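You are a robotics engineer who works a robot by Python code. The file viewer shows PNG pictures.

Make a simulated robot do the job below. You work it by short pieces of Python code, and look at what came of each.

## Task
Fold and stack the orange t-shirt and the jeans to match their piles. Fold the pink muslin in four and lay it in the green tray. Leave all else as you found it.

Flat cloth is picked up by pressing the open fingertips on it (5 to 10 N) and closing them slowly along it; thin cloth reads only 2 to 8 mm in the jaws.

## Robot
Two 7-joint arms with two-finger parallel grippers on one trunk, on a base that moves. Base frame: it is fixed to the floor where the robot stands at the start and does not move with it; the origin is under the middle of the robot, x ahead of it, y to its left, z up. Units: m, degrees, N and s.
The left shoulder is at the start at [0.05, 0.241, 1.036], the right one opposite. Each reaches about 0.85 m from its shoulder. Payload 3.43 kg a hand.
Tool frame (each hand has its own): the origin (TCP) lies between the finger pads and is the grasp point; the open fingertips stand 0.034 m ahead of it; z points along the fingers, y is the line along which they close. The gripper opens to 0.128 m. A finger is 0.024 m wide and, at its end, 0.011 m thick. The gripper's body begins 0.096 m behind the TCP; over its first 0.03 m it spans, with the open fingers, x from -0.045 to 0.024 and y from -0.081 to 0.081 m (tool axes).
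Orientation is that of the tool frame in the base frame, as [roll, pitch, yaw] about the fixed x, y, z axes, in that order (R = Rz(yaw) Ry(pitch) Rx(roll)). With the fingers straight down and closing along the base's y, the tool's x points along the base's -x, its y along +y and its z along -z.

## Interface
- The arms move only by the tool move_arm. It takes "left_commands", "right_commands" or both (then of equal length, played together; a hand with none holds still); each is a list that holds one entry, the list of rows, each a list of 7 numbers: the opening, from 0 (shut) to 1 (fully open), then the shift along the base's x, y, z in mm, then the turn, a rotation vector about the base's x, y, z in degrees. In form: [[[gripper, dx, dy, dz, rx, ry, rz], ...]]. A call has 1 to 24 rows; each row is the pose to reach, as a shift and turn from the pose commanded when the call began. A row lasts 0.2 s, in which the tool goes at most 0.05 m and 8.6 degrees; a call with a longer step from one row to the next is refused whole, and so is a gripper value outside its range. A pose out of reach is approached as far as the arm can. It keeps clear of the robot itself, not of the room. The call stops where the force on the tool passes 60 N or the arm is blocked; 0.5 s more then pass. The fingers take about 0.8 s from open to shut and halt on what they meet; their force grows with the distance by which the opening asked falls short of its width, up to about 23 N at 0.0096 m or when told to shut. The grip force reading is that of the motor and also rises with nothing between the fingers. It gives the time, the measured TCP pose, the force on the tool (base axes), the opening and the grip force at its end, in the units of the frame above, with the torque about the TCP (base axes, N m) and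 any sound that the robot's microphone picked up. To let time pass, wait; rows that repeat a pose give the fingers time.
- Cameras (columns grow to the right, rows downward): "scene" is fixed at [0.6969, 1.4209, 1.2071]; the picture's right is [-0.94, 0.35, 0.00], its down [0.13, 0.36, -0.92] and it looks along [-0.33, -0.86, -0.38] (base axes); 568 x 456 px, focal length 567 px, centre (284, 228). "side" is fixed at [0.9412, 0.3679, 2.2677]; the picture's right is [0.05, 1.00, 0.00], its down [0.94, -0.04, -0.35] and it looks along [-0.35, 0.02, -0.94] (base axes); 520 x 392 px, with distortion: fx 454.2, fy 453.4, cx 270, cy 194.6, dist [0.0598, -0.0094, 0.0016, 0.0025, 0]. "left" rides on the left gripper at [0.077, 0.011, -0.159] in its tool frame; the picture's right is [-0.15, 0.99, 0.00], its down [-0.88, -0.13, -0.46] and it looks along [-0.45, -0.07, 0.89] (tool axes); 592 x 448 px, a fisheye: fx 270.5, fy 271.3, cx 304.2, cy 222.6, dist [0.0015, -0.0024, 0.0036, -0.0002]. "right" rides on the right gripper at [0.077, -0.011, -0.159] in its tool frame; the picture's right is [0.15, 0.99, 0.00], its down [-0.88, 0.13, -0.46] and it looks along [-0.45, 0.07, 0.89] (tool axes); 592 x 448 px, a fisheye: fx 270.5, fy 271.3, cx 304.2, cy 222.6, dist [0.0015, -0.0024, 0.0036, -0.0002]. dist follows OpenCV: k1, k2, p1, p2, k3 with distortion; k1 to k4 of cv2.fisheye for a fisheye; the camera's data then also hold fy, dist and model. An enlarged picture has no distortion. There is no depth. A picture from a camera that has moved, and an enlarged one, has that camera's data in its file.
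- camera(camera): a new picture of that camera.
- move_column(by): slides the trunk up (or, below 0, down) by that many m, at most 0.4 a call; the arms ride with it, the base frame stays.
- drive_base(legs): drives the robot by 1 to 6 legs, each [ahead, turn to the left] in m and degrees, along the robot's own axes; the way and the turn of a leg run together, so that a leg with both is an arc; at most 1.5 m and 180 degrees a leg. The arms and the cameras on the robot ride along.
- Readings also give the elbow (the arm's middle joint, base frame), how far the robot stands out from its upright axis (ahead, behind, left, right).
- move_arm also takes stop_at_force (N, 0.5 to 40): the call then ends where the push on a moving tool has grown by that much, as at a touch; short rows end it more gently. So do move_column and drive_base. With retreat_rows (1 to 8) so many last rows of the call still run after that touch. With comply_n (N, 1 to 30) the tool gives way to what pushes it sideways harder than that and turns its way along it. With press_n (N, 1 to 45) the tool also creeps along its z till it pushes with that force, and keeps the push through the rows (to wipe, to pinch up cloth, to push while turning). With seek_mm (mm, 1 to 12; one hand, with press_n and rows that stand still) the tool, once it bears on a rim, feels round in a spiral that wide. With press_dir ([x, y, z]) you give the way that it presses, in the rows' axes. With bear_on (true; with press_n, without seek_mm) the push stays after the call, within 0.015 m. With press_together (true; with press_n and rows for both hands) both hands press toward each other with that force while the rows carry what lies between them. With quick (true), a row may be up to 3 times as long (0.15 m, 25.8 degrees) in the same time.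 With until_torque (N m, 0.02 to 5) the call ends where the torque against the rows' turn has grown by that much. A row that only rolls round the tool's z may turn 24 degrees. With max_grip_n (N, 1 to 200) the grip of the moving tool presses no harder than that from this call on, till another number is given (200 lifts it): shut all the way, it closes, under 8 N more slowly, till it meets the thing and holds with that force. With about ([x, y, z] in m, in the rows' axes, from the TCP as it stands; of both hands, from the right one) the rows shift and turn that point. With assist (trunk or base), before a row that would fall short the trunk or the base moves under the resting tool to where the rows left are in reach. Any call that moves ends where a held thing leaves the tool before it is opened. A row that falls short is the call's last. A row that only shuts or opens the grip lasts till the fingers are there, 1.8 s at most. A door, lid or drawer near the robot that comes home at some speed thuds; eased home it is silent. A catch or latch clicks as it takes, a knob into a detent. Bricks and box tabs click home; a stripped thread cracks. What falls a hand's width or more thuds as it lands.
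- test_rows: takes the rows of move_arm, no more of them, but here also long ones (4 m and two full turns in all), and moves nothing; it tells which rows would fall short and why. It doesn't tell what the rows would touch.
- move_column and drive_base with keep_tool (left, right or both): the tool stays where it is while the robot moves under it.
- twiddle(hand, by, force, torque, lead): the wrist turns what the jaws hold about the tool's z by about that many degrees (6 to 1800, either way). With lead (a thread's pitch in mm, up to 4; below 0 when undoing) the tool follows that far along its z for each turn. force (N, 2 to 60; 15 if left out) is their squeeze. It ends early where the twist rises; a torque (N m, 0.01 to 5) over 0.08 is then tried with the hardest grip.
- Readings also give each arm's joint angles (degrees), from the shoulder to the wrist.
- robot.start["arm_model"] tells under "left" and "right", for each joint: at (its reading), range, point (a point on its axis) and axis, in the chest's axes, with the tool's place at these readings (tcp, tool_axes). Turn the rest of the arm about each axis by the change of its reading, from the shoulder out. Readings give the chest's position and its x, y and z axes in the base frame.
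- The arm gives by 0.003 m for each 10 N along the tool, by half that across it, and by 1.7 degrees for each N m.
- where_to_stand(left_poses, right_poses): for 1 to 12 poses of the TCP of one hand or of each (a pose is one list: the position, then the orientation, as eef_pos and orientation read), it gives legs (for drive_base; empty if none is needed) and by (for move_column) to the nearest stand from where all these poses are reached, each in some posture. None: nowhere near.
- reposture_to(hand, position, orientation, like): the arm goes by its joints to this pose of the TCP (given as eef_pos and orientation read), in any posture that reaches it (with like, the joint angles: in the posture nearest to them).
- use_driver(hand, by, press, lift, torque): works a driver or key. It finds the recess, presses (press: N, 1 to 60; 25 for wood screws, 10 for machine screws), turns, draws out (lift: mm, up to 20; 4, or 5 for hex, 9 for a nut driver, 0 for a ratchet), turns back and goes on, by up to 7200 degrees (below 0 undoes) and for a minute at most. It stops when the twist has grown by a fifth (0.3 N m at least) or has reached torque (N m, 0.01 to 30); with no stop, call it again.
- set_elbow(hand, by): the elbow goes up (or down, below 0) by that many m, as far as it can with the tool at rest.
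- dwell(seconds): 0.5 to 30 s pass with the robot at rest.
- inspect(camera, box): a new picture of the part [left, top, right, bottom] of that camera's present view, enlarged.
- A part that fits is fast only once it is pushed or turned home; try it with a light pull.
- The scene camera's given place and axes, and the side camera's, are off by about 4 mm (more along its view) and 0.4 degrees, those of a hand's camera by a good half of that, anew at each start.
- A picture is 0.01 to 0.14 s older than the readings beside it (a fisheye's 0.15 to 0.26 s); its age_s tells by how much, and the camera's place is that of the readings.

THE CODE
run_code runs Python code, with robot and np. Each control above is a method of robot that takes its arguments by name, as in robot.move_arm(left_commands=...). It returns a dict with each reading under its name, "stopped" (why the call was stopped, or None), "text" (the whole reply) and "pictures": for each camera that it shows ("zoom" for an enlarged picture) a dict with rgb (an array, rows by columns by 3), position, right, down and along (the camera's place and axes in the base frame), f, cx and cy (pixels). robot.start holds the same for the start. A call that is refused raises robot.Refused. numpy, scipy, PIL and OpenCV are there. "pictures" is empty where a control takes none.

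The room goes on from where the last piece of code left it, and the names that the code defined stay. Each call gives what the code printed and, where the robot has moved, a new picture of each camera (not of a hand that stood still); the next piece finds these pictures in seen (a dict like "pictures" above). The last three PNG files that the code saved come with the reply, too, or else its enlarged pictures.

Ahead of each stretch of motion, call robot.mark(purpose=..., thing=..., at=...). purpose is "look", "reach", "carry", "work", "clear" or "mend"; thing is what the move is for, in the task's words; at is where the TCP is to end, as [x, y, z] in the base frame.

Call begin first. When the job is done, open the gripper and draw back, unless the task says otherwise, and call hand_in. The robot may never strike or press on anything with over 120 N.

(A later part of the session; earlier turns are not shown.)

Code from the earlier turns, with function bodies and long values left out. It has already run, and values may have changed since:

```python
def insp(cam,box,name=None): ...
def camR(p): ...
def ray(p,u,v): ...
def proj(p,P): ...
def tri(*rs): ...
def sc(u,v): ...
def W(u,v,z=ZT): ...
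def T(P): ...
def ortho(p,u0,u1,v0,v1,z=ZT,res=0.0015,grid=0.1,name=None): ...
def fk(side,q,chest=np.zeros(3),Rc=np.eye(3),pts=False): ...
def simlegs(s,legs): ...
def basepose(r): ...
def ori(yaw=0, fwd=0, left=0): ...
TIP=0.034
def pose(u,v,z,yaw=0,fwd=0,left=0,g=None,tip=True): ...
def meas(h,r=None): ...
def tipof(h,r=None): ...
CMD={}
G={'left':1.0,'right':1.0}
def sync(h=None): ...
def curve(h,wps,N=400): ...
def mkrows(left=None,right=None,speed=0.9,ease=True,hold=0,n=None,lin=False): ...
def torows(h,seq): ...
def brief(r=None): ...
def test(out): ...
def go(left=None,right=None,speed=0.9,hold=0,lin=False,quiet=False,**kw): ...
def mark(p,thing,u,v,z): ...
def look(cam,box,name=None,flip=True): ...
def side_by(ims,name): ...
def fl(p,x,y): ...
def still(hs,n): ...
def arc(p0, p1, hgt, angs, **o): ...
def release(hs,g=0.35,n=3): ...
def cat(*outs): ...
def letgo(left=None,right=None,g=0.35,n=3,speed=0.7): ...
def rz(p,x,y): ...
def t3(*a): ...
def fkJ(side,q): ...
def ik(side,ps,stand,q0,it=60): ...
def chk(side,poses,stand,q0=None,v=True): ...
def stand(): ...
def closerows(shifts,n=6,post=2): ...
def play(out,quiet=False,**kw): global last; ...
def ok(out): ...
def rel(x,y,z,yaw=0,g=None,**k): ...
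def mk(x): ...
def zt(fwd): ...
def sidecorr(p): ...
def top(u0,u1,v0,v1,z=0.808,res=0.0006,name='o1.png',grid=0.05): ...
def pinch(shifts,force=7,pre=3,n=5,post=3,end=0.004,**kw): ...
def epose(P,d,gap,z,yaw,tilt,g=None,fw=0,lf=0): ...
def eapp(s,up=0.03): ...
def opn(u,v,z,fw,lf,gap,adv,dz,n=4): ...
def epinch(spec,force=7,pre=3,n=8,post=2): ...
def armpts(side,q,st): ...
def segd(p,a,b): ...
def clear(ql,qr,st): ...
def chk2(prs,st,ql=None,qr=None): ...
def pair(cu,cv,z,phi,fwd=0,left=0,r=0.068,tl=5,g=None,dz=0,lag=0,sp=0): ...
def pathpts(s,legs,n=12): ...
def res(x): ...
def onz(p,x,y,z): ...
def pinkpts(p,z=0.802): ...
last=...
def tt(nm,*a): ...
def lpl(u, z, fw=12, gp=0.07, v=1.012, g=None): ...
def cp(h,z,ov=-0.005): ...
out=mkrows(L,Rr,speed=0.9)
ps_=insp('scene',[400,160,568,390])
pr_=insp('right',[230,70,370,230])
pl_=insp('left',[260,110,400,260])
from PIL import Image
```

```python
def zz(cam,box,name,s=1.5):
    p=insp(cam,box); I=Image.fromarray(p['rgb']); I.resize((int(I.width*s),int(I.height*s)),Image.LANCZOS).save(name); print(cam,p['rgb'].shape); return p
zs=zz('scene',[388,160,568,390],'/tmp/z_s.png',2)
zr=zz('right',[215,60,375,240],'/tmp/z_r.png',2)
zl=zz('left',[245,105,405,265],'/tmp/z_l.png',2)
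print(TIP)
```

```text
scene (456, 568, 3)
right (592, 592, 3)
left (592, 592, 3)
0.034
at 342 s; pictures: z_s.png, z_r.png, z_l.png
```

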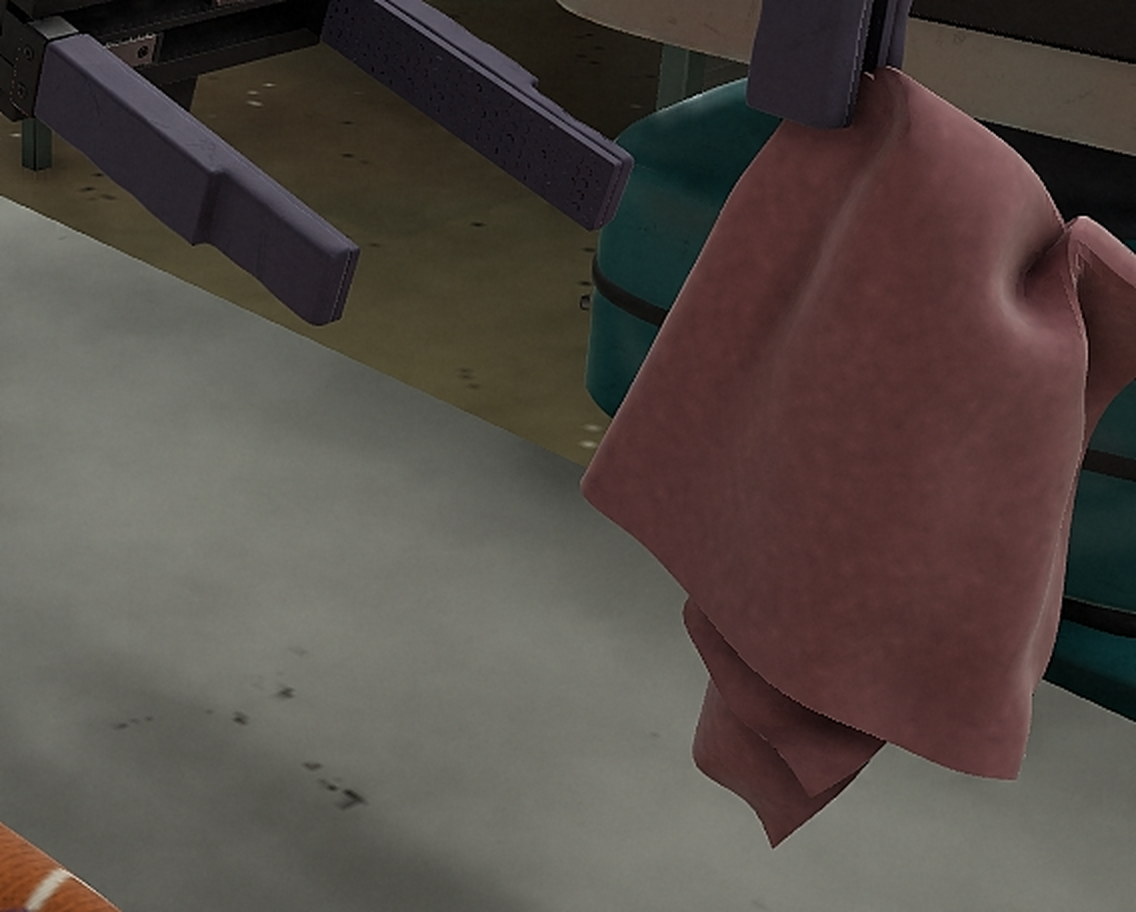

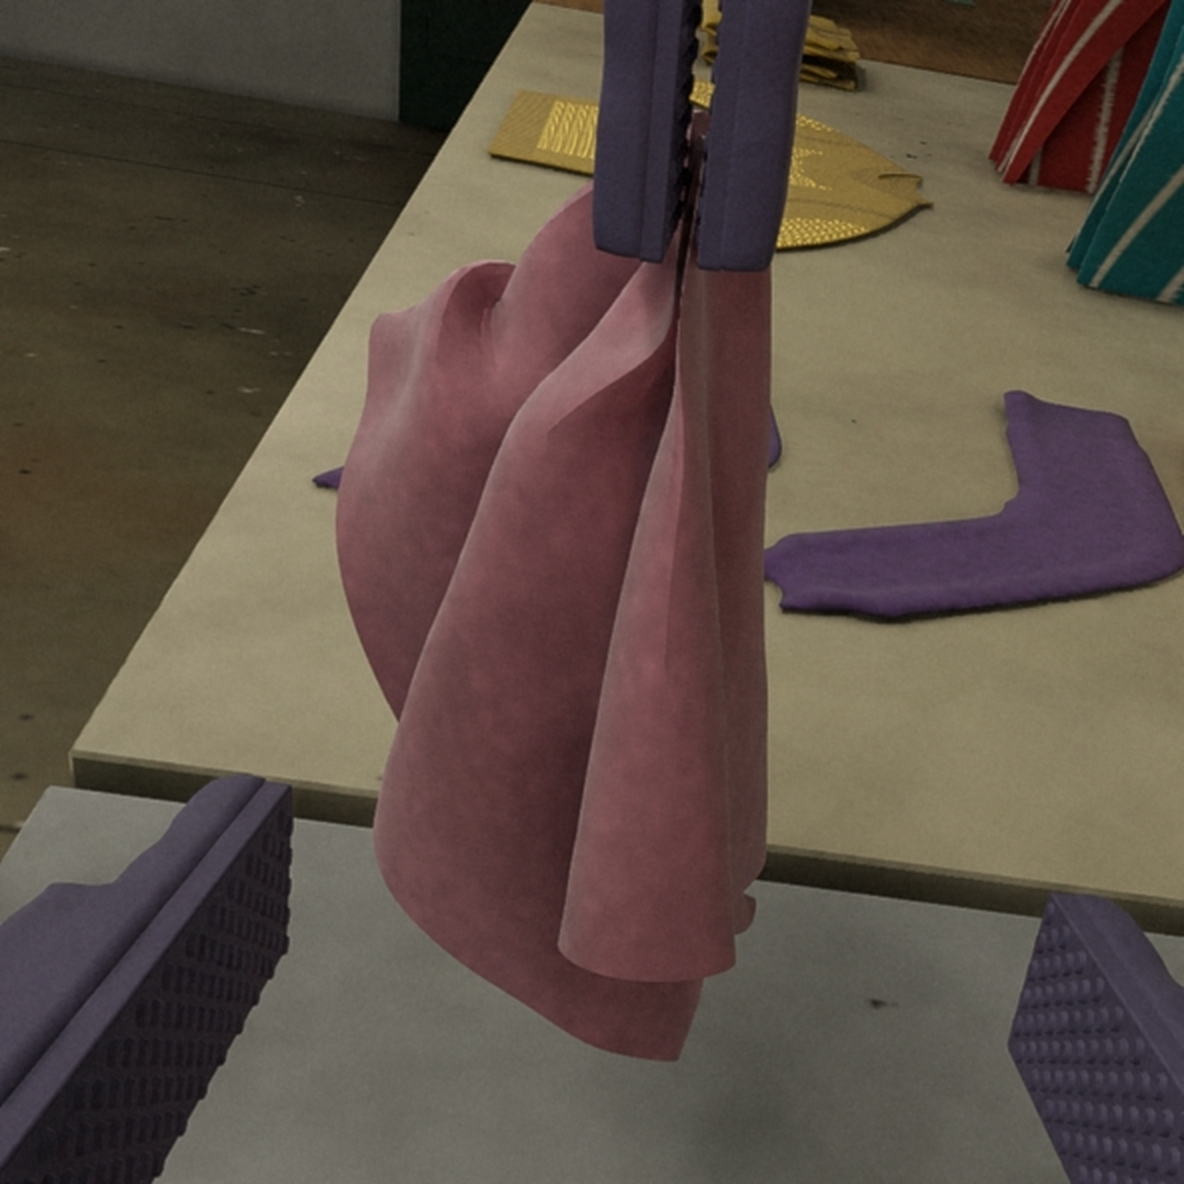

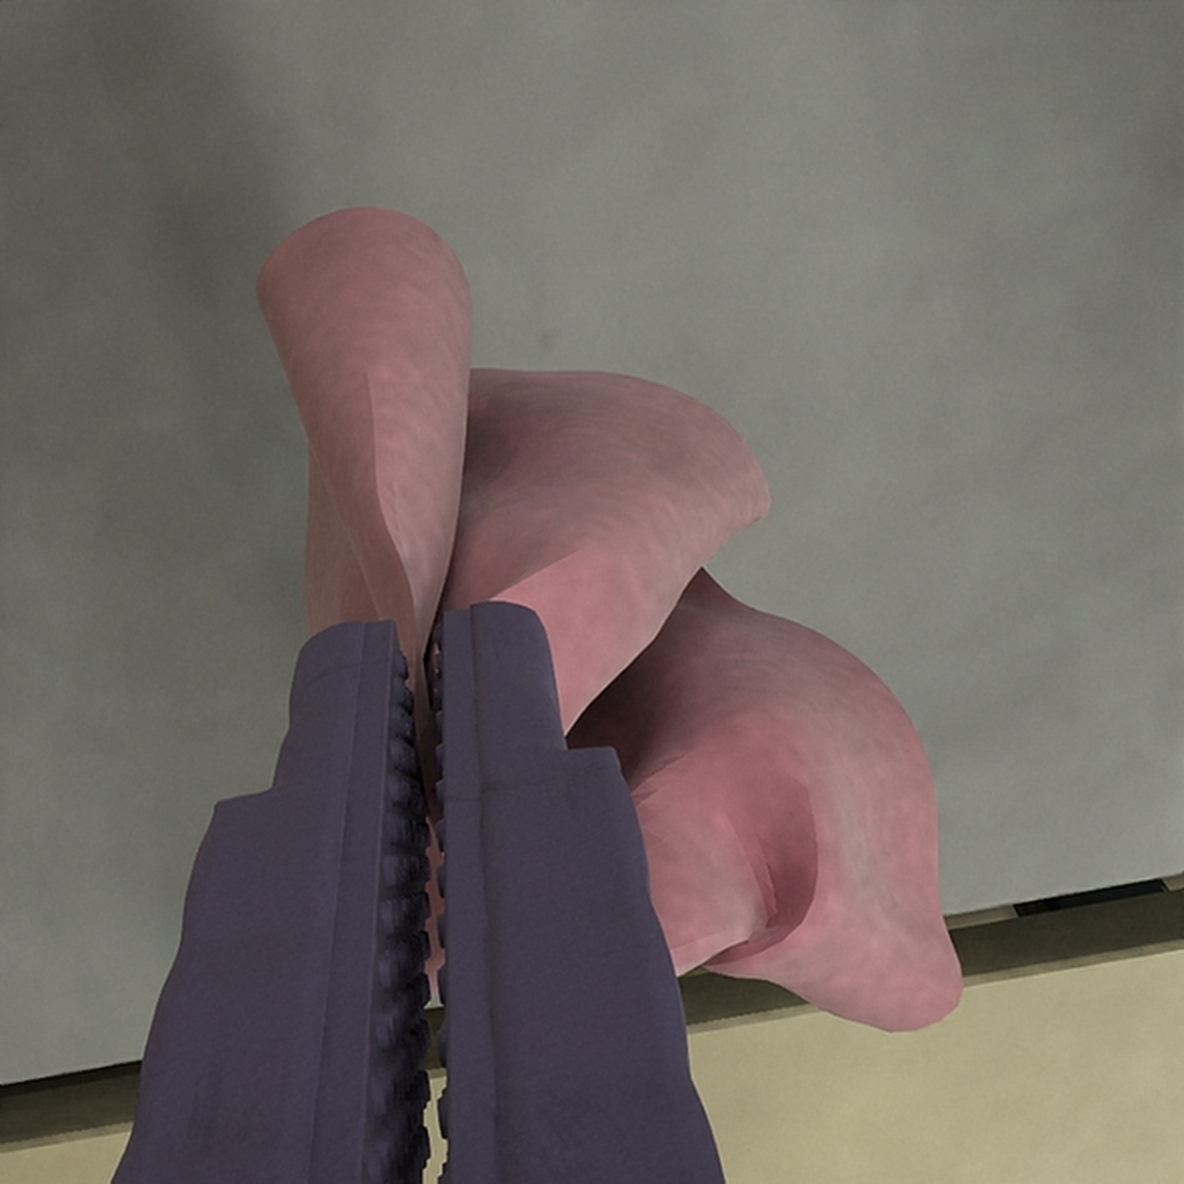

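```python
tt('A end',(zr,650,978,2),(zl,365,210,2))
tt('A end3',(zs,583,487,2),(zr,650,978,2),(zl,365,210,2))
tt('A crease',(zr,668,655,2),(zl,368,372,2))
tt('B end',(zr,378,850,2),(zl,768,500,2))
tt('B kink',(zr,548,432,2),(zl,583,548,2))
tt('lobe tip',(zr,372,320,2),(zl,955,1005,2))
tt('lobe kink',(zr,490,320,2),(zl,770,900,2))
tt('low corner',(zr,680,1058,2),(zs,773,847,2))
tt('corner2',(zr,750,925,2),(zs,812,795,2))
tt('corner1',(zr,765,870,2),(zs,1018,778,2))
tt('left tip',(zr,700,268,2),(zl,398,622,2))
for h in ('left','right'):
    p,R=CMD[h]; print(h,T(p+R.apply([0,0,TIP])), last[h+'_joint angles'])
print(basepose(last))
```

```text
A end [0.6267 0.8318 0.9295] [0.0034, 0.0034]
A end3 [0.6284 0.832  0.9258] [0.0039, 0.0036, 0.0046]
A crease [0.6234 0.8458 0.9851] [0.0016, 0.0016]
B end [0.5687 0.8994 0.9025] [0.0017, 0.0017]
B kink [0.5996 0.8681 1.0093] [0.0017, 0.0017]
lobe tip [0.5585 0.9519 0.9965] [0.0003, 0.0003]
lobe kink [0.5841 0.9222 1.0088] [0.0016, 0.0016]
low corner [0.6427 0.9032 0.854 ] [0.0046, 0.0046]
corner2 [0.6555 0.9194 0.8847] [0.0038, 0.0038]
corner1 [0.6497 0.951  0.8951] [0.0198, 0.0198]
left tip [0.6201 0.8632 1.0378] [0.0016, 0.0016]
left [0.62  0.875 1.035] [148.1, 23.4, -114.4, 93.9, 139.6, -90.2, 138.8]
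right [0.625 0.785 0.975] [80.8, 64.5, -77.5, 127.3, -45.4, 29.9, -46.7]
[0.2439 0.7438 5.8441]
at 342 s; pictures: none, as the robot has not moved
```

```python
def silh(p,pts,s=2):
    return [ray(p,x/s,y/s) for x,y in pts]
Lb=[(470,370),(600,372),(680,390),(740,440),(768,500),(720,550),(660,635),(570,730)]
Ll=[(700,570),(750,608),(850,655),(910,730),(935,820),(945,930),(960,990)]
for nm,L in(('B',Lb),('lobe',Ll)):
    for x,y in L:
        print(nm,(x,y),[np.round(T(onz(zl,x/2,y/2,z))[:2],3) for z in(0.98,0.95,0.92,0.89)])
# right camera silhouettes cut with planes V=const
def onv(p,x,y,v):
    o,d=ray(p,x/2,y/2); o=T(o); d=T(d); return np.round(o+d*(v-o[1])/d[1],3)
for nm,L,vs in(('B',[(520,410),(470,540),(420,670),(378,810),(400,900),(520,1000)],(0.87,0.89)),('lobe',[(372,330),(345,460),(337,540),(360,640),(398,720)],(0.91,0.94))):
    for x,y in L: print(nm,(x,y),[onv(zr,x,y,v) for v in vs])
ps=insp('side',[250,130,520,392],'/tmp/side.png')
```

```text
B (470, 370) [array([0.827, 0.639]), array([0.831, 0.644]), array([0.835, 0.649]), array([0.839, 0.654])]
B (600, 372) [array([0.812, 0.647]), array([0.814, 0.654]), array([0.816, 0.66 ]), array([0.818, 0.666])]
B (680, 390) [array([0.804, 0.655]), array([0.805, 0.662]), array([0.806, 0.669]), array([0.807, 0.676])]
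B (740, 440) [array([0.8  , 0.665]), array([0.8  , 0.673]), array([0.801, 0.681]), array([0.801, 0.689])]
B (768, 500) [array([0.8  , 0.674]), array([0.801, 0.684]), array([0.801, 0.693]), array([0.802, 0.702])]
B (720, 550) [array([0.809, 0.677]), array([0.811, 0.687]), array([0.812, 0.697]), array([0.814, 0.707])]
B (660, 635) [array([0.822, 0.685]), array([0.825, 0.695]), array([0.828, 0.706]), array([0.831, 0.716])]
B (570, 730) [array([0.84 , 0.691]), array([0.846, 0.703]), array([0.851, 0.714]), array([0.856, 0.726])]
lobe (700, 570) [array([0.813, 0.679]), array([0.815, 0.689]), array([0.817, 0.698]), array([0.819, 0.708])]
lobe (750, 608) [array([0.809, 0.687]), array([0.811, 0.698]), array([0.812, 0.709]), array([0.814, 0.72 ])]
lobe (850, 655) [array([0.8  , 0.701]), array([0.8  , 0.713]), array([0.8  , 0.726]), array([0.801, 0.738])]
lobe (910, 730) [array([0.797, 0.715]), array([0.797, 0.73 ]), array([0.797, 0.744]), array([0.797, 0.758])]
lobe (935, 820) [array([0.799, 0.731]), array([0.8  , 0.747]), array([0.8  , 0.763]), array([0.8  , 0.779])]
lobe (945, 930) [array([0.805, 0.749]), array([0.806, 0.767]), array([0.807, 0.786]), array([0.808, 0.804])]
lobe (960, 990) [array([0.807, 0.76 ]), array([0.809, 0.78 ]), array([0.81, 0.8 ]), array([0.811, 0.819])]
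B (520, 410) [array([0.596, 0.87 , 1.012]), array([0.595, 0.89 , 1.005])]
B (470, 540) [array([0.59 , 0.87 , 0.989]), array([0.588, 0.89 , 0.98 ])]
B (420, 670) [array([0.582, 0.87 , 0.963]), array([0.579, 0.89 , 0.953])]
B (378, 810) [array([0.575, 0.87 , 0.932]), array([0.572, 0.89 , 0.919])]
B (400, 900) [array([0.58 , 0.87 , 0.912]), array([0.577, 0.89 , 0.897])]
B (520, 1000) [array([0.606, 0.87 , 0.889]), array([0.605, 0.89 , 0.873])]
lobe (372, 330) [array([0.566, 0.91 , 1.008]), array([0.561, 0.94 , 0.998])]
lobe (345, 460) [array([0.561, 0.91 , 0.983]), array([0.556, 0.94 , 0.972])]
lobe (337, 540) [array([0.559, 0.91 , 0.967]), array([0.554, 0.94 , 0.954])]
lobe (360, 640) [array([0.564, 0.91 , 0.947]), array([0.559, 0.94 , 0.931])]
lobe (398, 720) [array([0.572, 0.91 , 0.929]), array([0.568, 0.94 , 0.912])]
at 342 s; pictures: side.png
```

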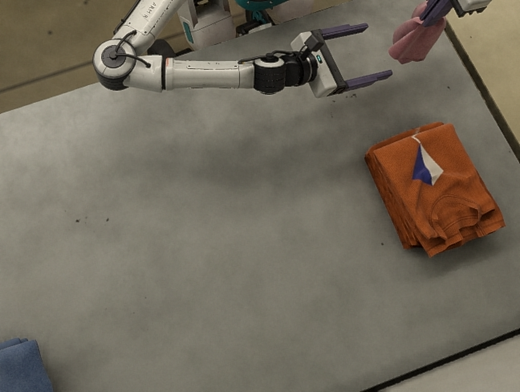

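```python
for nm,L in(('B',Lb),('lobe',Ll)):
    for x,y in L:
        print(nm,(x,y),[np.round(onz(zl,x/2,y/2,z)[:2],3).tolist() for z in(0.98,0.95,0.92,0.89)])
zo=zz('side',[420,105,510,185],'/tmp/side.png',2)
```

```text
B (470, 370) [[0.609, 0.849], [0.611, 0.855], [0.613, 0.861], [0.616, 0.867]]
B (600, 372) [[0.592, 0.854], [0.592, 0.86], [0.592, 0.866], [0.592, 0.873]]
B (680, 390) [[0.582, 0.858], [0.581, 0.865], [0.58, 0.872], [0.579, 0.879]]
B (740, 440) [[0.575, 0.867], [0.573, 0.875], [0.571, 0.883], [0.569, 0.891]]
B (768, 500) [[0.573, 0.876], [0.57, 0.885], [0.568, 0.894], [0.566, 0.903]]
B (720, 550) [[0.58, 0.881], [0.579, 0.891], [0.578, 0.901], [0.576, 0.911]]
B (660, 635) [[0.591, 0.892], [0.591, 0.903], [0.59, 0.914], [0.59, 0.925]]
B (570, 730) [[0.606, 0.904], [0.608, 0.916], [0.61, 0.929], [0.612, 0.941]]
lobe (700, 570) [[0.583, 0.884], [0.582, 0.894], [0.582, 0.904], [0.581, 0.914]]
lobe (750, 608) [[0.577, 0.891], [0.576, 0.902], [0.574, 0.912], [0.573, 0.923]]
lobe (850, 655) [[0.564, 0.901], [0.561, 0.913], [0.558, 0.925], [0.555, 0.937]]
lobe (910, 730) [[0.557, 0.914], [0.553, 0.928], [0.549, 0.942], [0.545, 0.955]]
lobe (935, 820) [[0.555, 0.93], [0.551, 0.945], [0.547, 0.961], [0.543, 0.976]]
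lobe (945, 930) [[0.556, 0.949], [0.552, 0.967], [0.548, 0.985], [0.543, 1.002]]
lobe (960, 990) [[0.555, 0.96], [0.55, 0.979], [0.546, 0.999], [0.542, 1.018]]
side (392, 520, 3)
at 342 s; pictures: side.png
```

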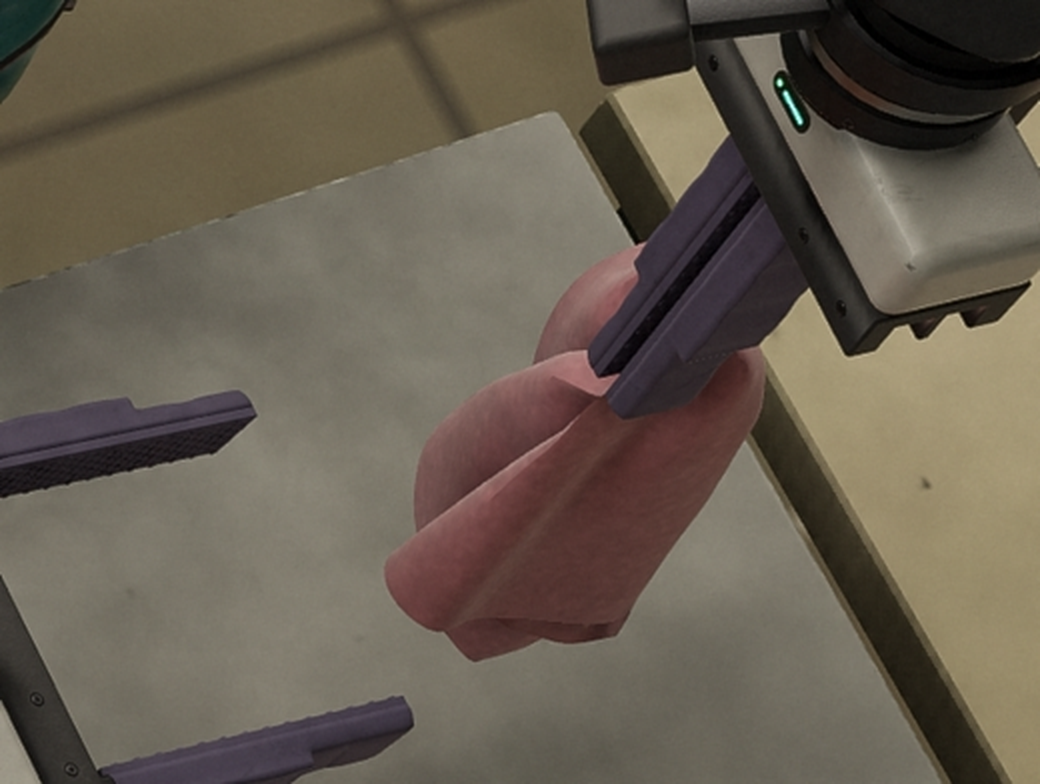

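```python
def sidep(u,v,z,phi,L,g=None):
    return pose(u,v,z,yaw=phi-180,fwd=L*np.cos(np.radians(phi)),left=L*np.sin(np.radians(phi)),g=g)
st=stand(); print(st)
Lp=(CMD['left'][0],CMD['left'][1],0)
for phi in (60,65,70):
    d=np.array([np.cos(np.radians(phi)),np.sin(np.radians(phi))])
    c=np.array([0.62,0.875])
    prs=[(Lp,sidep(*(c-0.07*d),0.985,(phi+90)/2-5,72)),(Lp,sidep(*(c-0.04*d),0.978,phi,70)),(Lp,sidep(*(c+0.004*d),0.964,phi,68))]
    print(phi); chk2(prs,st)
```

```text
(np.float64(0.24392027442982137), np.float64(0.7437776278714496), np.float64(5.844059434848269), 1.0357)
60
[ 141   25 -105   94  134  -95  144] e0 m20 [ 101   59  -91  144 -129   29   54] e44 m0 (np.float64(0.278), np.float64(0.221), np.float64(0.386), np.float64(0.222))
[ 141   25 -105   94  133  -95  144] e0 m20 [  99   43  -86  144 -142   53   74] e44 m0 (np.float64(0.244), np.float64(0.177), np.float64(0.347), np.float64(0.204))
[ 141   25 -105   94  133  -95  144] e0 m20 [  91   34  -83  142 -145   59   70] e0 m2 (np.float64(0.241), np.float64(0.159), np.float64(0.339), np.float64(0.213))
65
[ 141   25 -105   94  134  -95  144] e0 m20 [ 101   61  -92  144 -123   25   46] e27 m0 (np.float64(0.285), np.float64(0.228), np.float64(0.393), np.float64(0.228))
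[ 141   25 -105   94  133  -95  144] e0 m20 [  95   48  -84  144 -137   44   64] e26 m0 (np.float64(0.256), np.float64(0.189), np.float64(0.36), np.float64(0.213))
[ 141   25 -105   94  133  -95  144] e0 m20 [  88   37  -80  140 -140   51   61] e0 m4 (np.float64(0.242), np.float64(0.16), np.float64(0.34), np.float64(0.212))
70
[ 141   25 -105   94  134  -95  144] e0 m20 [ 102   62  -93  144 -116   22   37] e8 m0 (np.float64(0.291), np.float64(0.234), np.float64(0.398), np.float64(0.233))
[ 141   25 -105   94  133  -95  144] e0 m20 [  93   52  -83  144 -130   37   53] e4 m0 (np.float64(0.266), np.float64(0.201), np.float64(0.371), np.float64(0.22))
[ 141   25 -105   94  133  -95  144] e0 m20 [  87   40  -80  138 -133   43   52] e0 m6 (np.float64(0.242), np.float64(0.16), np.float64(0.341), np.float64(0.212))
at 342 s; pictures: none, as the robot has not moved
```

```python
Lp2=pose(0.62,0.875,1.035,yaw=104,fwd=3,g=0)
phi=80; d=np.array([np.cos(np.radians(phi)),np.sin(np.radians(phi))]); c=np.array([0.62,0.875])
R1=sidep(*(c-0.06*d),0.981,phi,71,0.76); R2=sidep(*(c+0.003*d),0.964,phi,68,0.76)
chk2([(Lp2,R1),(Lp2,R2)],st)
o=mkrows([Lp2],[R1],speed=0.55)
print(test(o)['text'])
print(robot.start['arm_model']['left'])
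```

```text
[ 147   24 -113   94  138  -91  159] e0 m13 [104  60 -97 138 -92  17  11] e0 m6 (np.float64(0.286), np.float64(0.225), np.float64(0.392), np.float64(0.234))
[ 147   24 -113   94  138  -91  159] e0 m13 [  98   44  -92  131 -113   24   32] e0 m13 (np.float64(0.244), np.float64(0.162), np.float64(0.343), np.float64(0.215))
every row is in reach
every row is in reach
{'at': [-16.92, 114.38, 23.26, 94.85, 113.71, -92.32, 14.04], 'range': [[-66.0, 170.0], [-23.0, 147.0], [-147.0, 147.0], [2.0, 144.0], [-164.0, 164.0], [-115.0, 115.0], [-172.0, 172.0]], 'point': [[0.05, 0.1767, 0.0], [0.05, 0.2411, 0.0], [0.0612, 0.3259, 0.0367], [0.1069, 0.5203, 0.1239], [0.2041, 0.5151, 0.1361], [0.402, 0.4663, 0.1449], [0.4021, 0.4662, 0.0899]], 'axis': [[0.0, -1.0, 0.0], [0.9567, 0.0, -0.2911], [-0.1201, -0.9108, -0.3949], [0.1342, 0.3792, -0.9155], [-0.97, 0.2394, -0.043], [-0.2397, -0.9708, 0.0019], [-0.002, 0.0024, 1.0]], 'slides': [False, False, False, False, False, False, False], 'tcp': [0.4024, 0.4657, -0.0911], 'tool_axes': [[-1.0, -0.0029, -0.002], [-0.0029, 1.0, -0.0024], [0.002, -0.0024, -1.0]]}
at 342 s; pictures: scene, side
```

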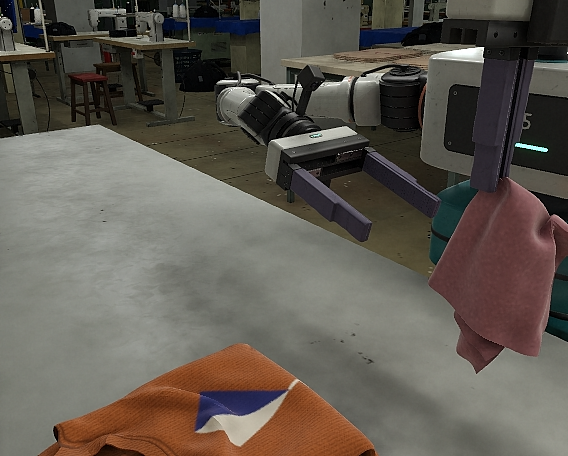

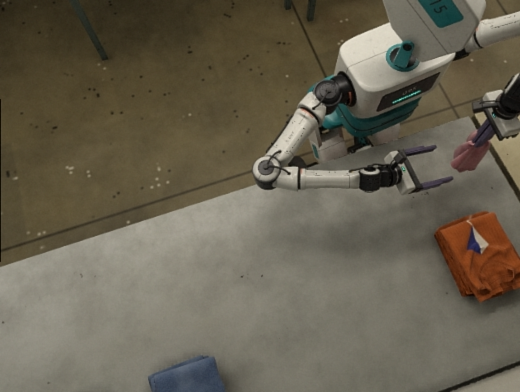

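```python
mark('reach','pink muslin (both folded edges)',0.62,0.878,0.964)
o=ok(mkrows([Lp2,Lp2],[R1,R2],speed=0.5))
play(o)
zr=zz('right',[195,90,415,290],'/tmp/z_r.png',1.6)
zl=zz('left',[215,85,415,285],'/tmp/z_l.png',1.6)
zs=zz('scene',[388,160,568,390],'/tmp/z_s.png',1.8)
```

```text
every row is in reach
t=344.6 stopped=None
 l tip [0.6189 0.8762 1.0355] z[ 0.05  0.   -1.  ] y[-0.97 -0.24 -0.05] F [-0.1  1.2 -2.4] open 0.0036 gf 5.8 q [ 151   22 -118   94  142  -88  156] elb [0.41 1.1  1.29]
 r tip [0.6209 0.8785 0.9628] z[ 0.16  0.91 -0.38] y[ 0.98 -0.18 -0.01] F [-1.6 -1.4  0.6] open 0.0978 gf 0.0 q [ 103   44  -97  131 -114   21   36] elb [0.57 0.33 1.09]
 base [0.244  0.7437 5.8388] chest z 1.036
left joints allow a turn about the tool's z of: [350.0, -30.0]
right joints allow a turn about the tool's z of: [190.0, -260.0]
stops so far: 1
right (592, 592, 3)
left (592, 592, 3)
scene (456, 568, 3)
at 345 s; pictures: scene, right, left, side, z_r.png, z_l.png, z_s.png
```

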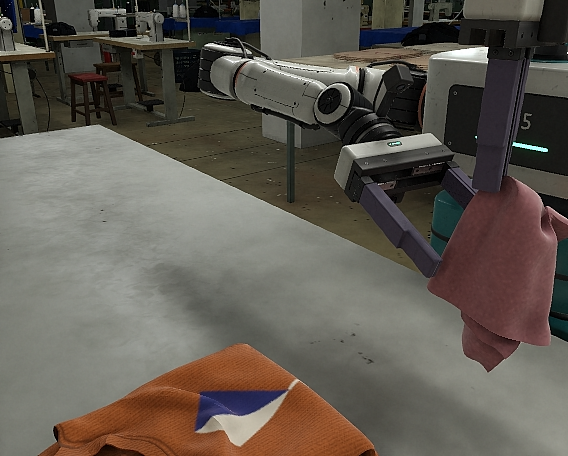

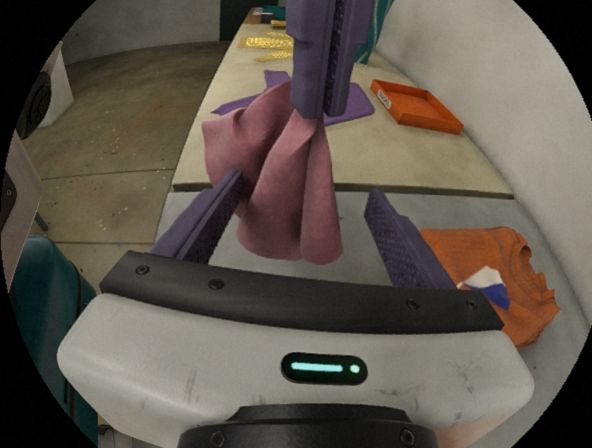

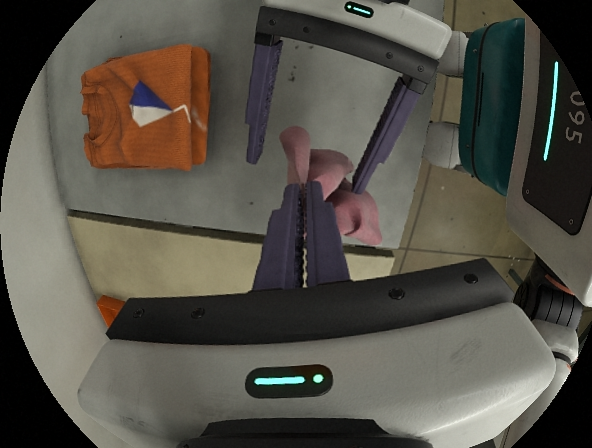

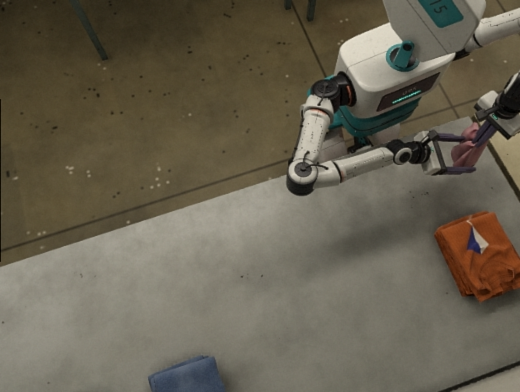

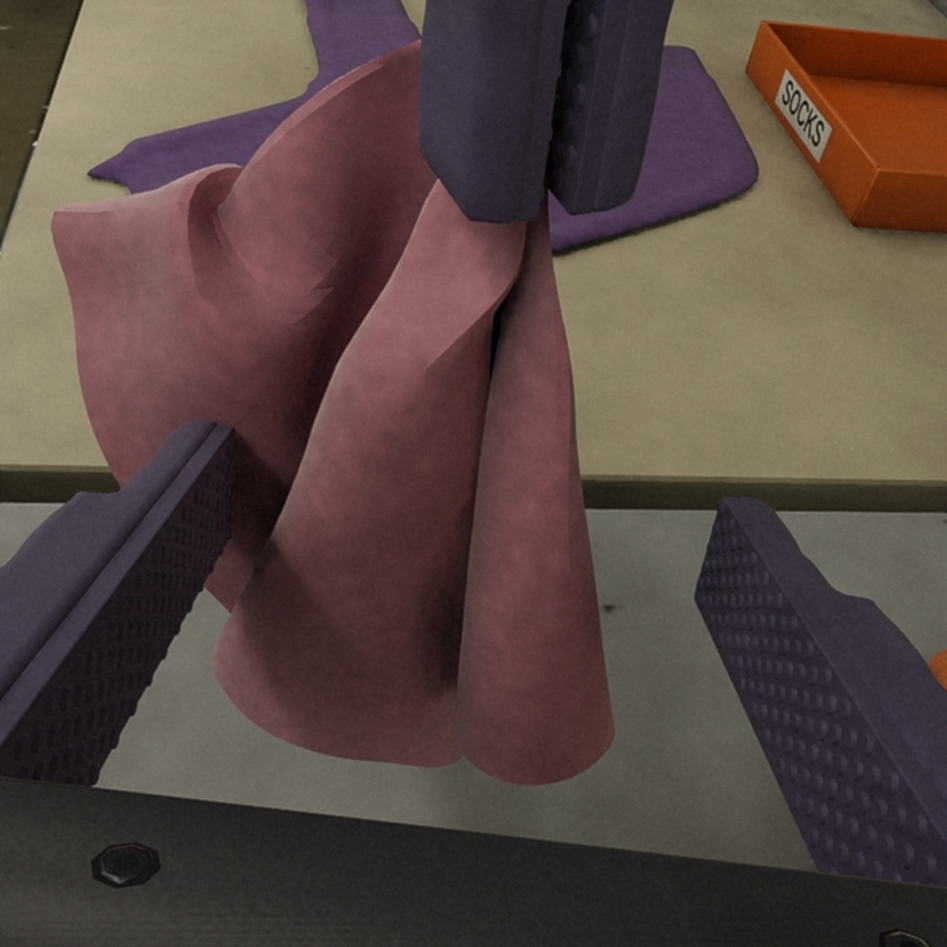

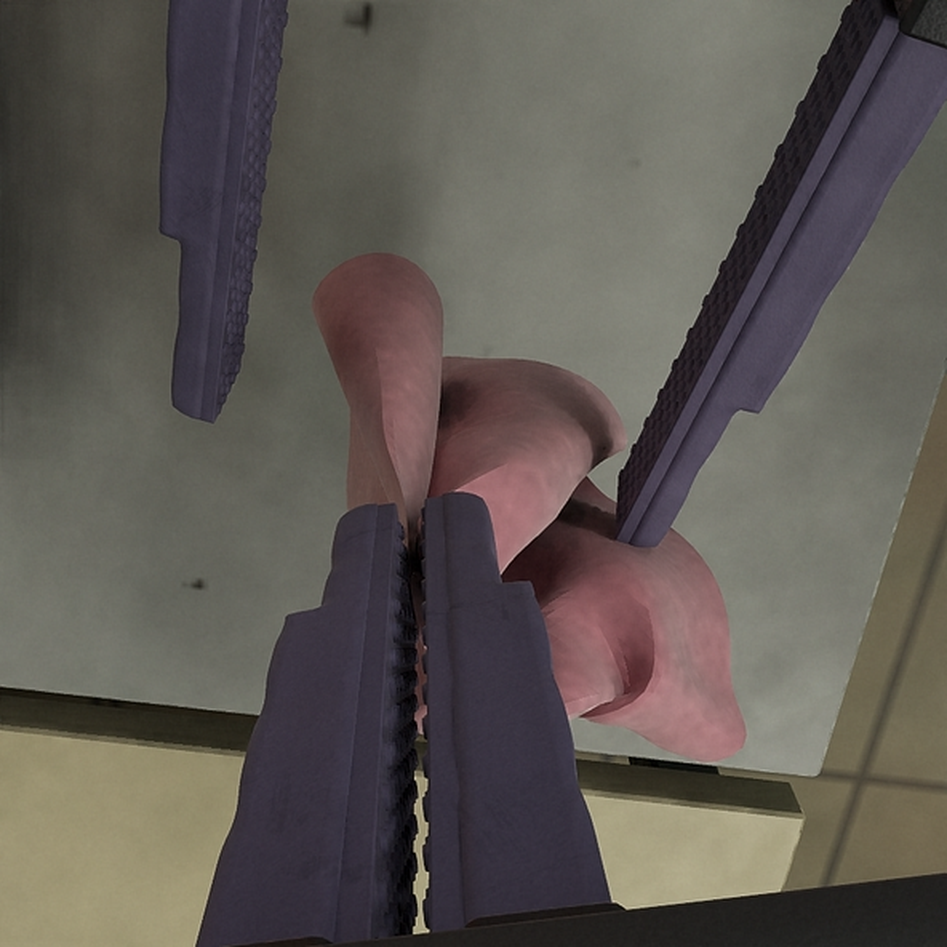

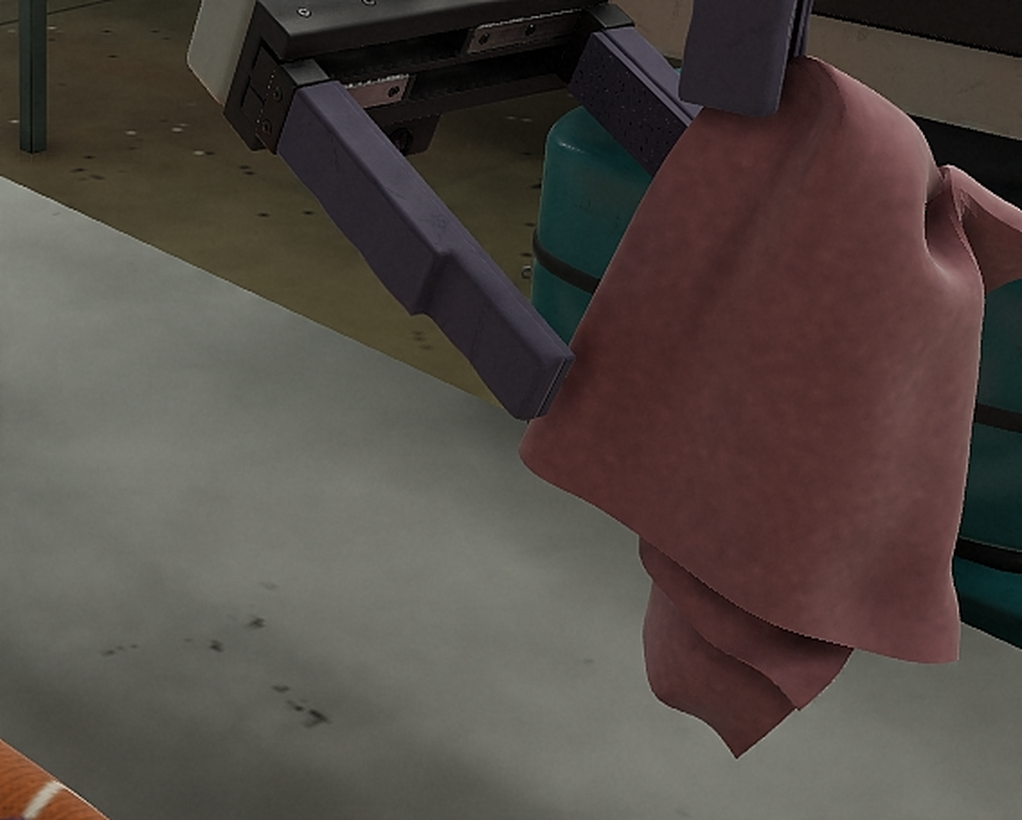

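```python
mark('reach','pink muslin (both folded edges)',0.62,0.878,0.964)
p,R=CMD['right']
o={'right':[(p,R,g) for g in (0.66,0.56,0.46,0.37,0.28,0.2,0.12,0.0,0.0)]}
play(o,max_grip_n=200)
zr=zz('right',[195,70,415,270],'/tmp/z_r.png',1.6)
zl=zz('left',[215,85,415,285],'/tmp/z_l.png',1.6)
zs=zz('scene',[388,160,568,390],'/tmp/z_s.png',1.8)
```

```text
t=353.7 stopped=None
 l tip [0.6189 0.8762 1.0355] z[ 0.05  0.   -1.  ] y[-0.97 -0.24 -0.05] F [ 0.   1.1 -2.4] open 0.0036 gf 5.0 q [ 151   22 -118   94  142  -88  156] elb [0.41 1.1  1.29]
 r tip [0.6209 0.8782 0.9629] z[ 0.16  0.91 -0.38] y[ 0.98 -0.18 -0.01] F [-1.4 -0.7  0.5] open 0.0032 gf 22.6 q [ 103   44  -97  131 -114   21   36] elb [0.57 0.33 1.08]
 base [0.2439 0.7438 5.8441] chest z 1.036
right joints allow a turn about the tool's z of: [190.0, -260.0]
stops so far: 1
right (592, 592, 3)
left (592, 592, 3)
scene (456, 568, 3)
at 354 s; pictures: scene, right, side, z_r.png, z_l.png, z_s.png
```

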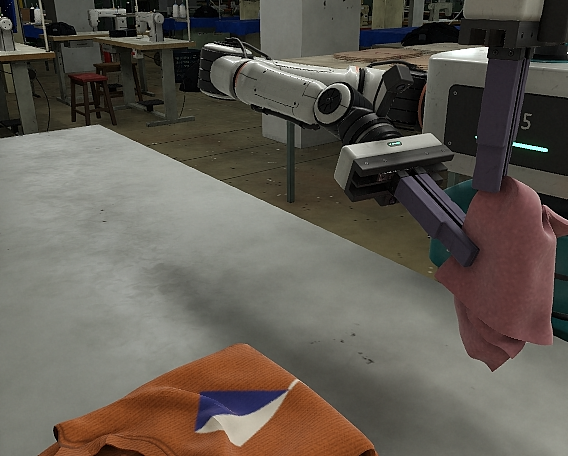

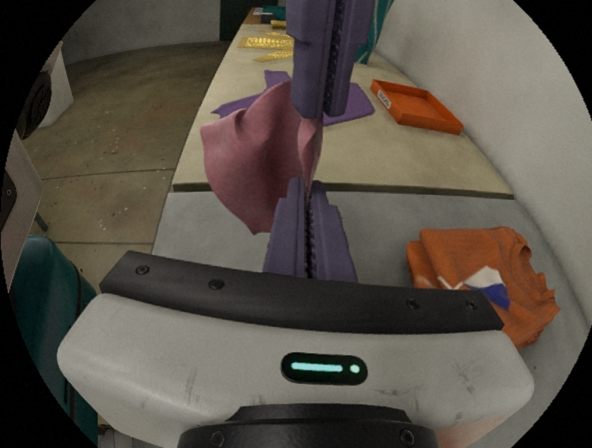

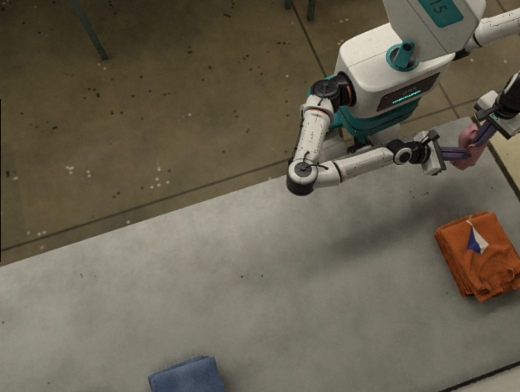

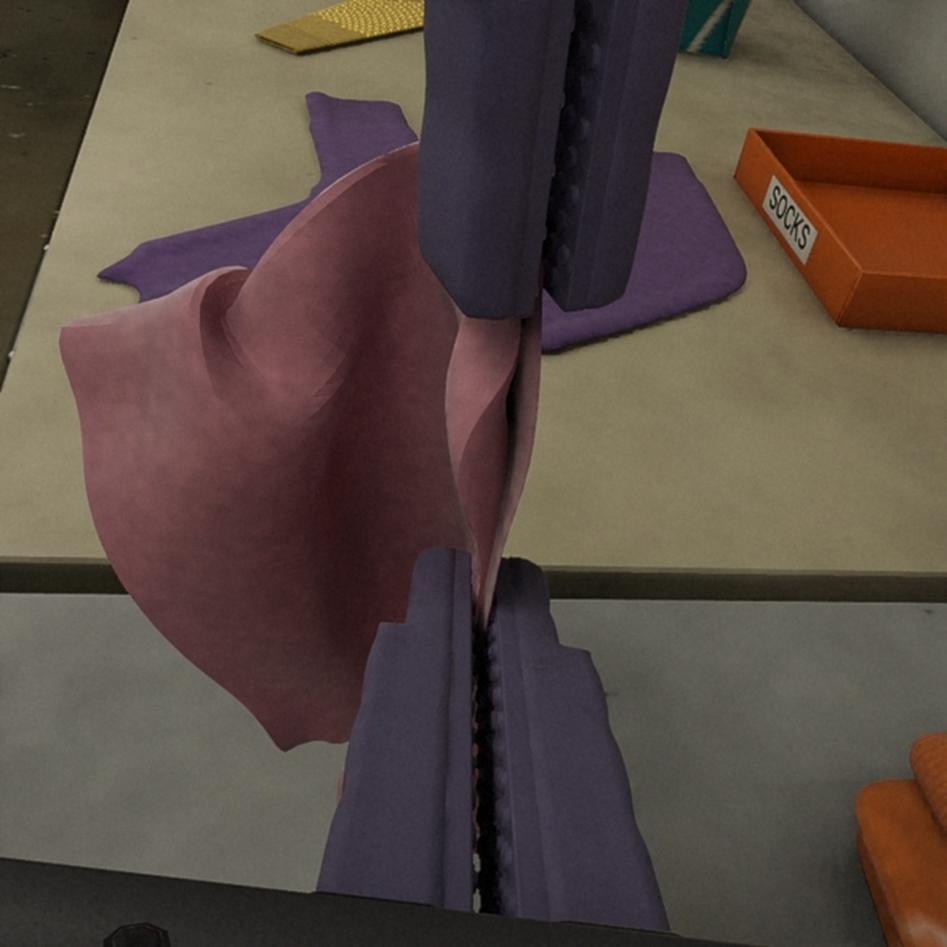

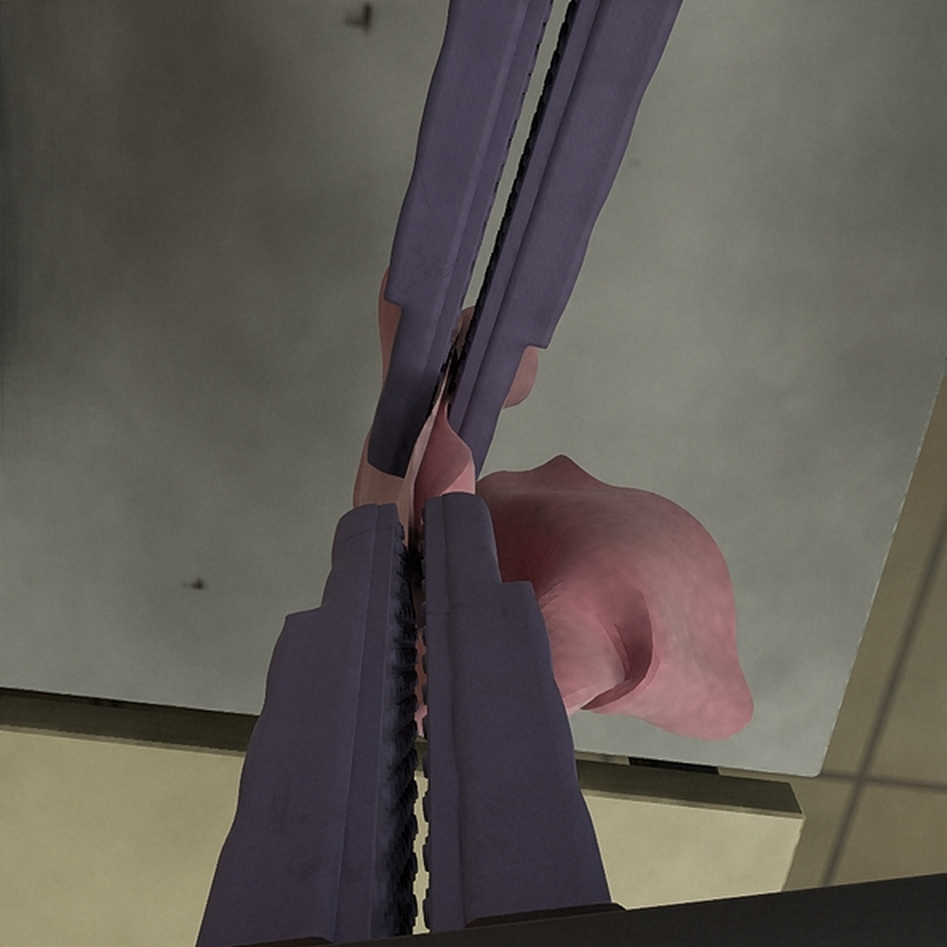

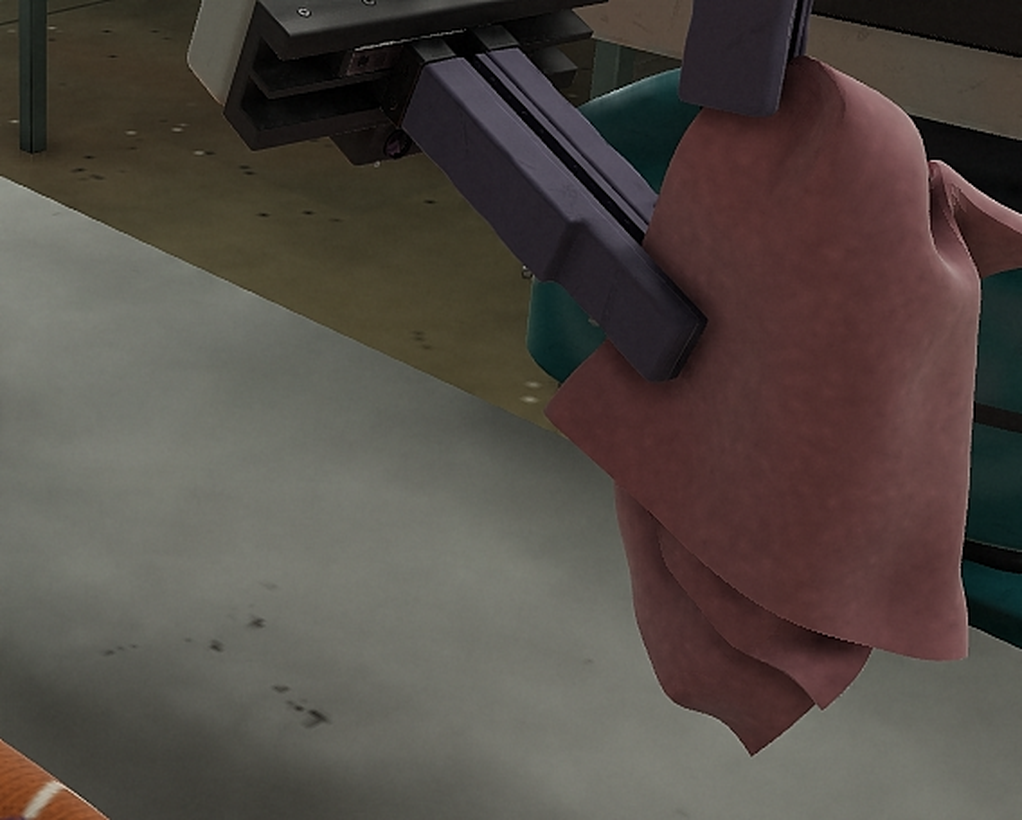

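```python
st=stand()
L1=pose(0.615,0.895,1.085,yaw=100,fwd=3,g=0.35); L2=pose(0.585,1.00,1.12,yaw=65,fwd=3,g=0.35); L3=pose(0.55,1.08,1.10,yaw=25,fwd=3,g=0.35)
Ra=sidep(0.622,0.874,0.963,80,66,0); Rb=sidep(0.635,0.83,0.985,84,35,0); Rc=pose(0.66,0.76,1.02,yaw=-90,fwd=6,left=3,g=0)
chk2([(L1,Ra),(L2,Rb),(L3,Rc)],st)
Gs=dict(G); G['left']=0.35
o2=mkrows([L1,L2,L3],[Ra,Rb,Rc],speed=0.6); G.update(Gs)
print(len(o2['left']), test(o2)['text'])
```

```text
[ 148   25 -109   87  139 -100  152] e0 m15 [ 103   44  -96  131 -108   23   30] e0 m13 (np.float64(0.292), np.float64(0.201), np.float64(0.387), np.float64(0.264))
[ 154   39 -111   88  136 -110  108] e0 m5 [118  33 -90 110 -62  61   0] e0 m34 (np.float64(0.3), np.float64(0.233), np.float64(0.376), np.float64(0.287))
[ 159   53 -115   96  132 -115   63] e0 m0 [ 134   17 -100   88  -53   91  -15] e0 m24 (np.float64(0.311), np.float64(0.269), np.float64(0.357), np.float64(0.353))
every row is in reach
17 every row is in reach
at 354 s; pictures: scene, side
```

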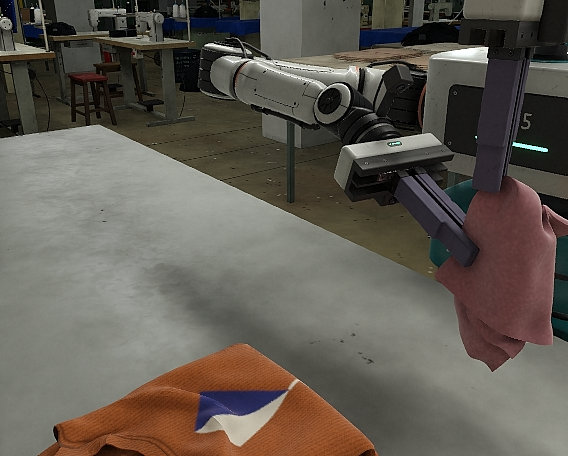

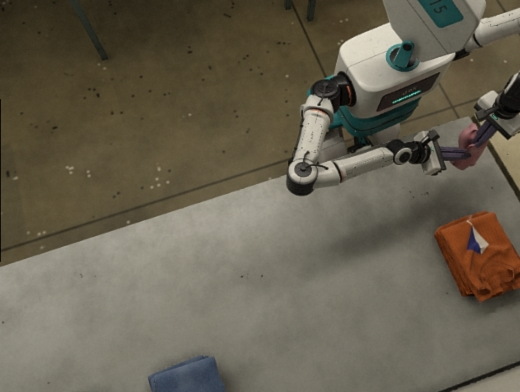

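```python
mark('carry','pink muslin',0.66,0.76,1.02)
L2=pose(0.60,1.00,1.11,yaw=65,fwd=10,g=0.35); L3=pose(0.60,1.06,1.09,yaw=25,fwd=20,g=0.35)
o1=release(['left'],0.35,2); o1['right']=[(CMD['right'][0],CMD['right'][1],0.0)]*2
Gs=dict(G); G['left']=0.35
o2=mkrows([L1,L2,L3],[Ra,Rb,Rc],speed=0.65); G.update(Gs)
play(ok(cat(o1,o2)))
zr=zz('right',[195,70,415,290],'/tmp/z_r.png',1.6)
```

```text
every row is in reach
t=358.9 stopped=None
 l tip [0.5992 1.061  1.0901] z[ 0.33 -0.   -0.94] y[-0.4   0.91 -0.14] F [ 0.3  1.1 -0.6] open 0.0450 gf 0.1 q [ 152   58 -104  106  120 -104   69] elb [0.33 1.25 1.19]
 r tip [0.6602 0.7602 1.0188] z[ 0.11  0.05 -0.99] y[ 0.99 -0.01  0.11] F [ 0.3 -0.1  0.7] open 0.0032 gf 22.9 q [133  17 -98  88 -55  93 -13] elb [0.55 0.46 1.24]
 base [0.244  0.7437 5.8388] chest z 1.035
left joints allow a turn about the tool's z of: [240.0, -100.0]
right joints allow a turn about the tool's z of: [220.0, -160.0]
stops so far: 1
right (592, 592, 3)
at 359 s; pictures: scene, right, left, side, z_r.png
```

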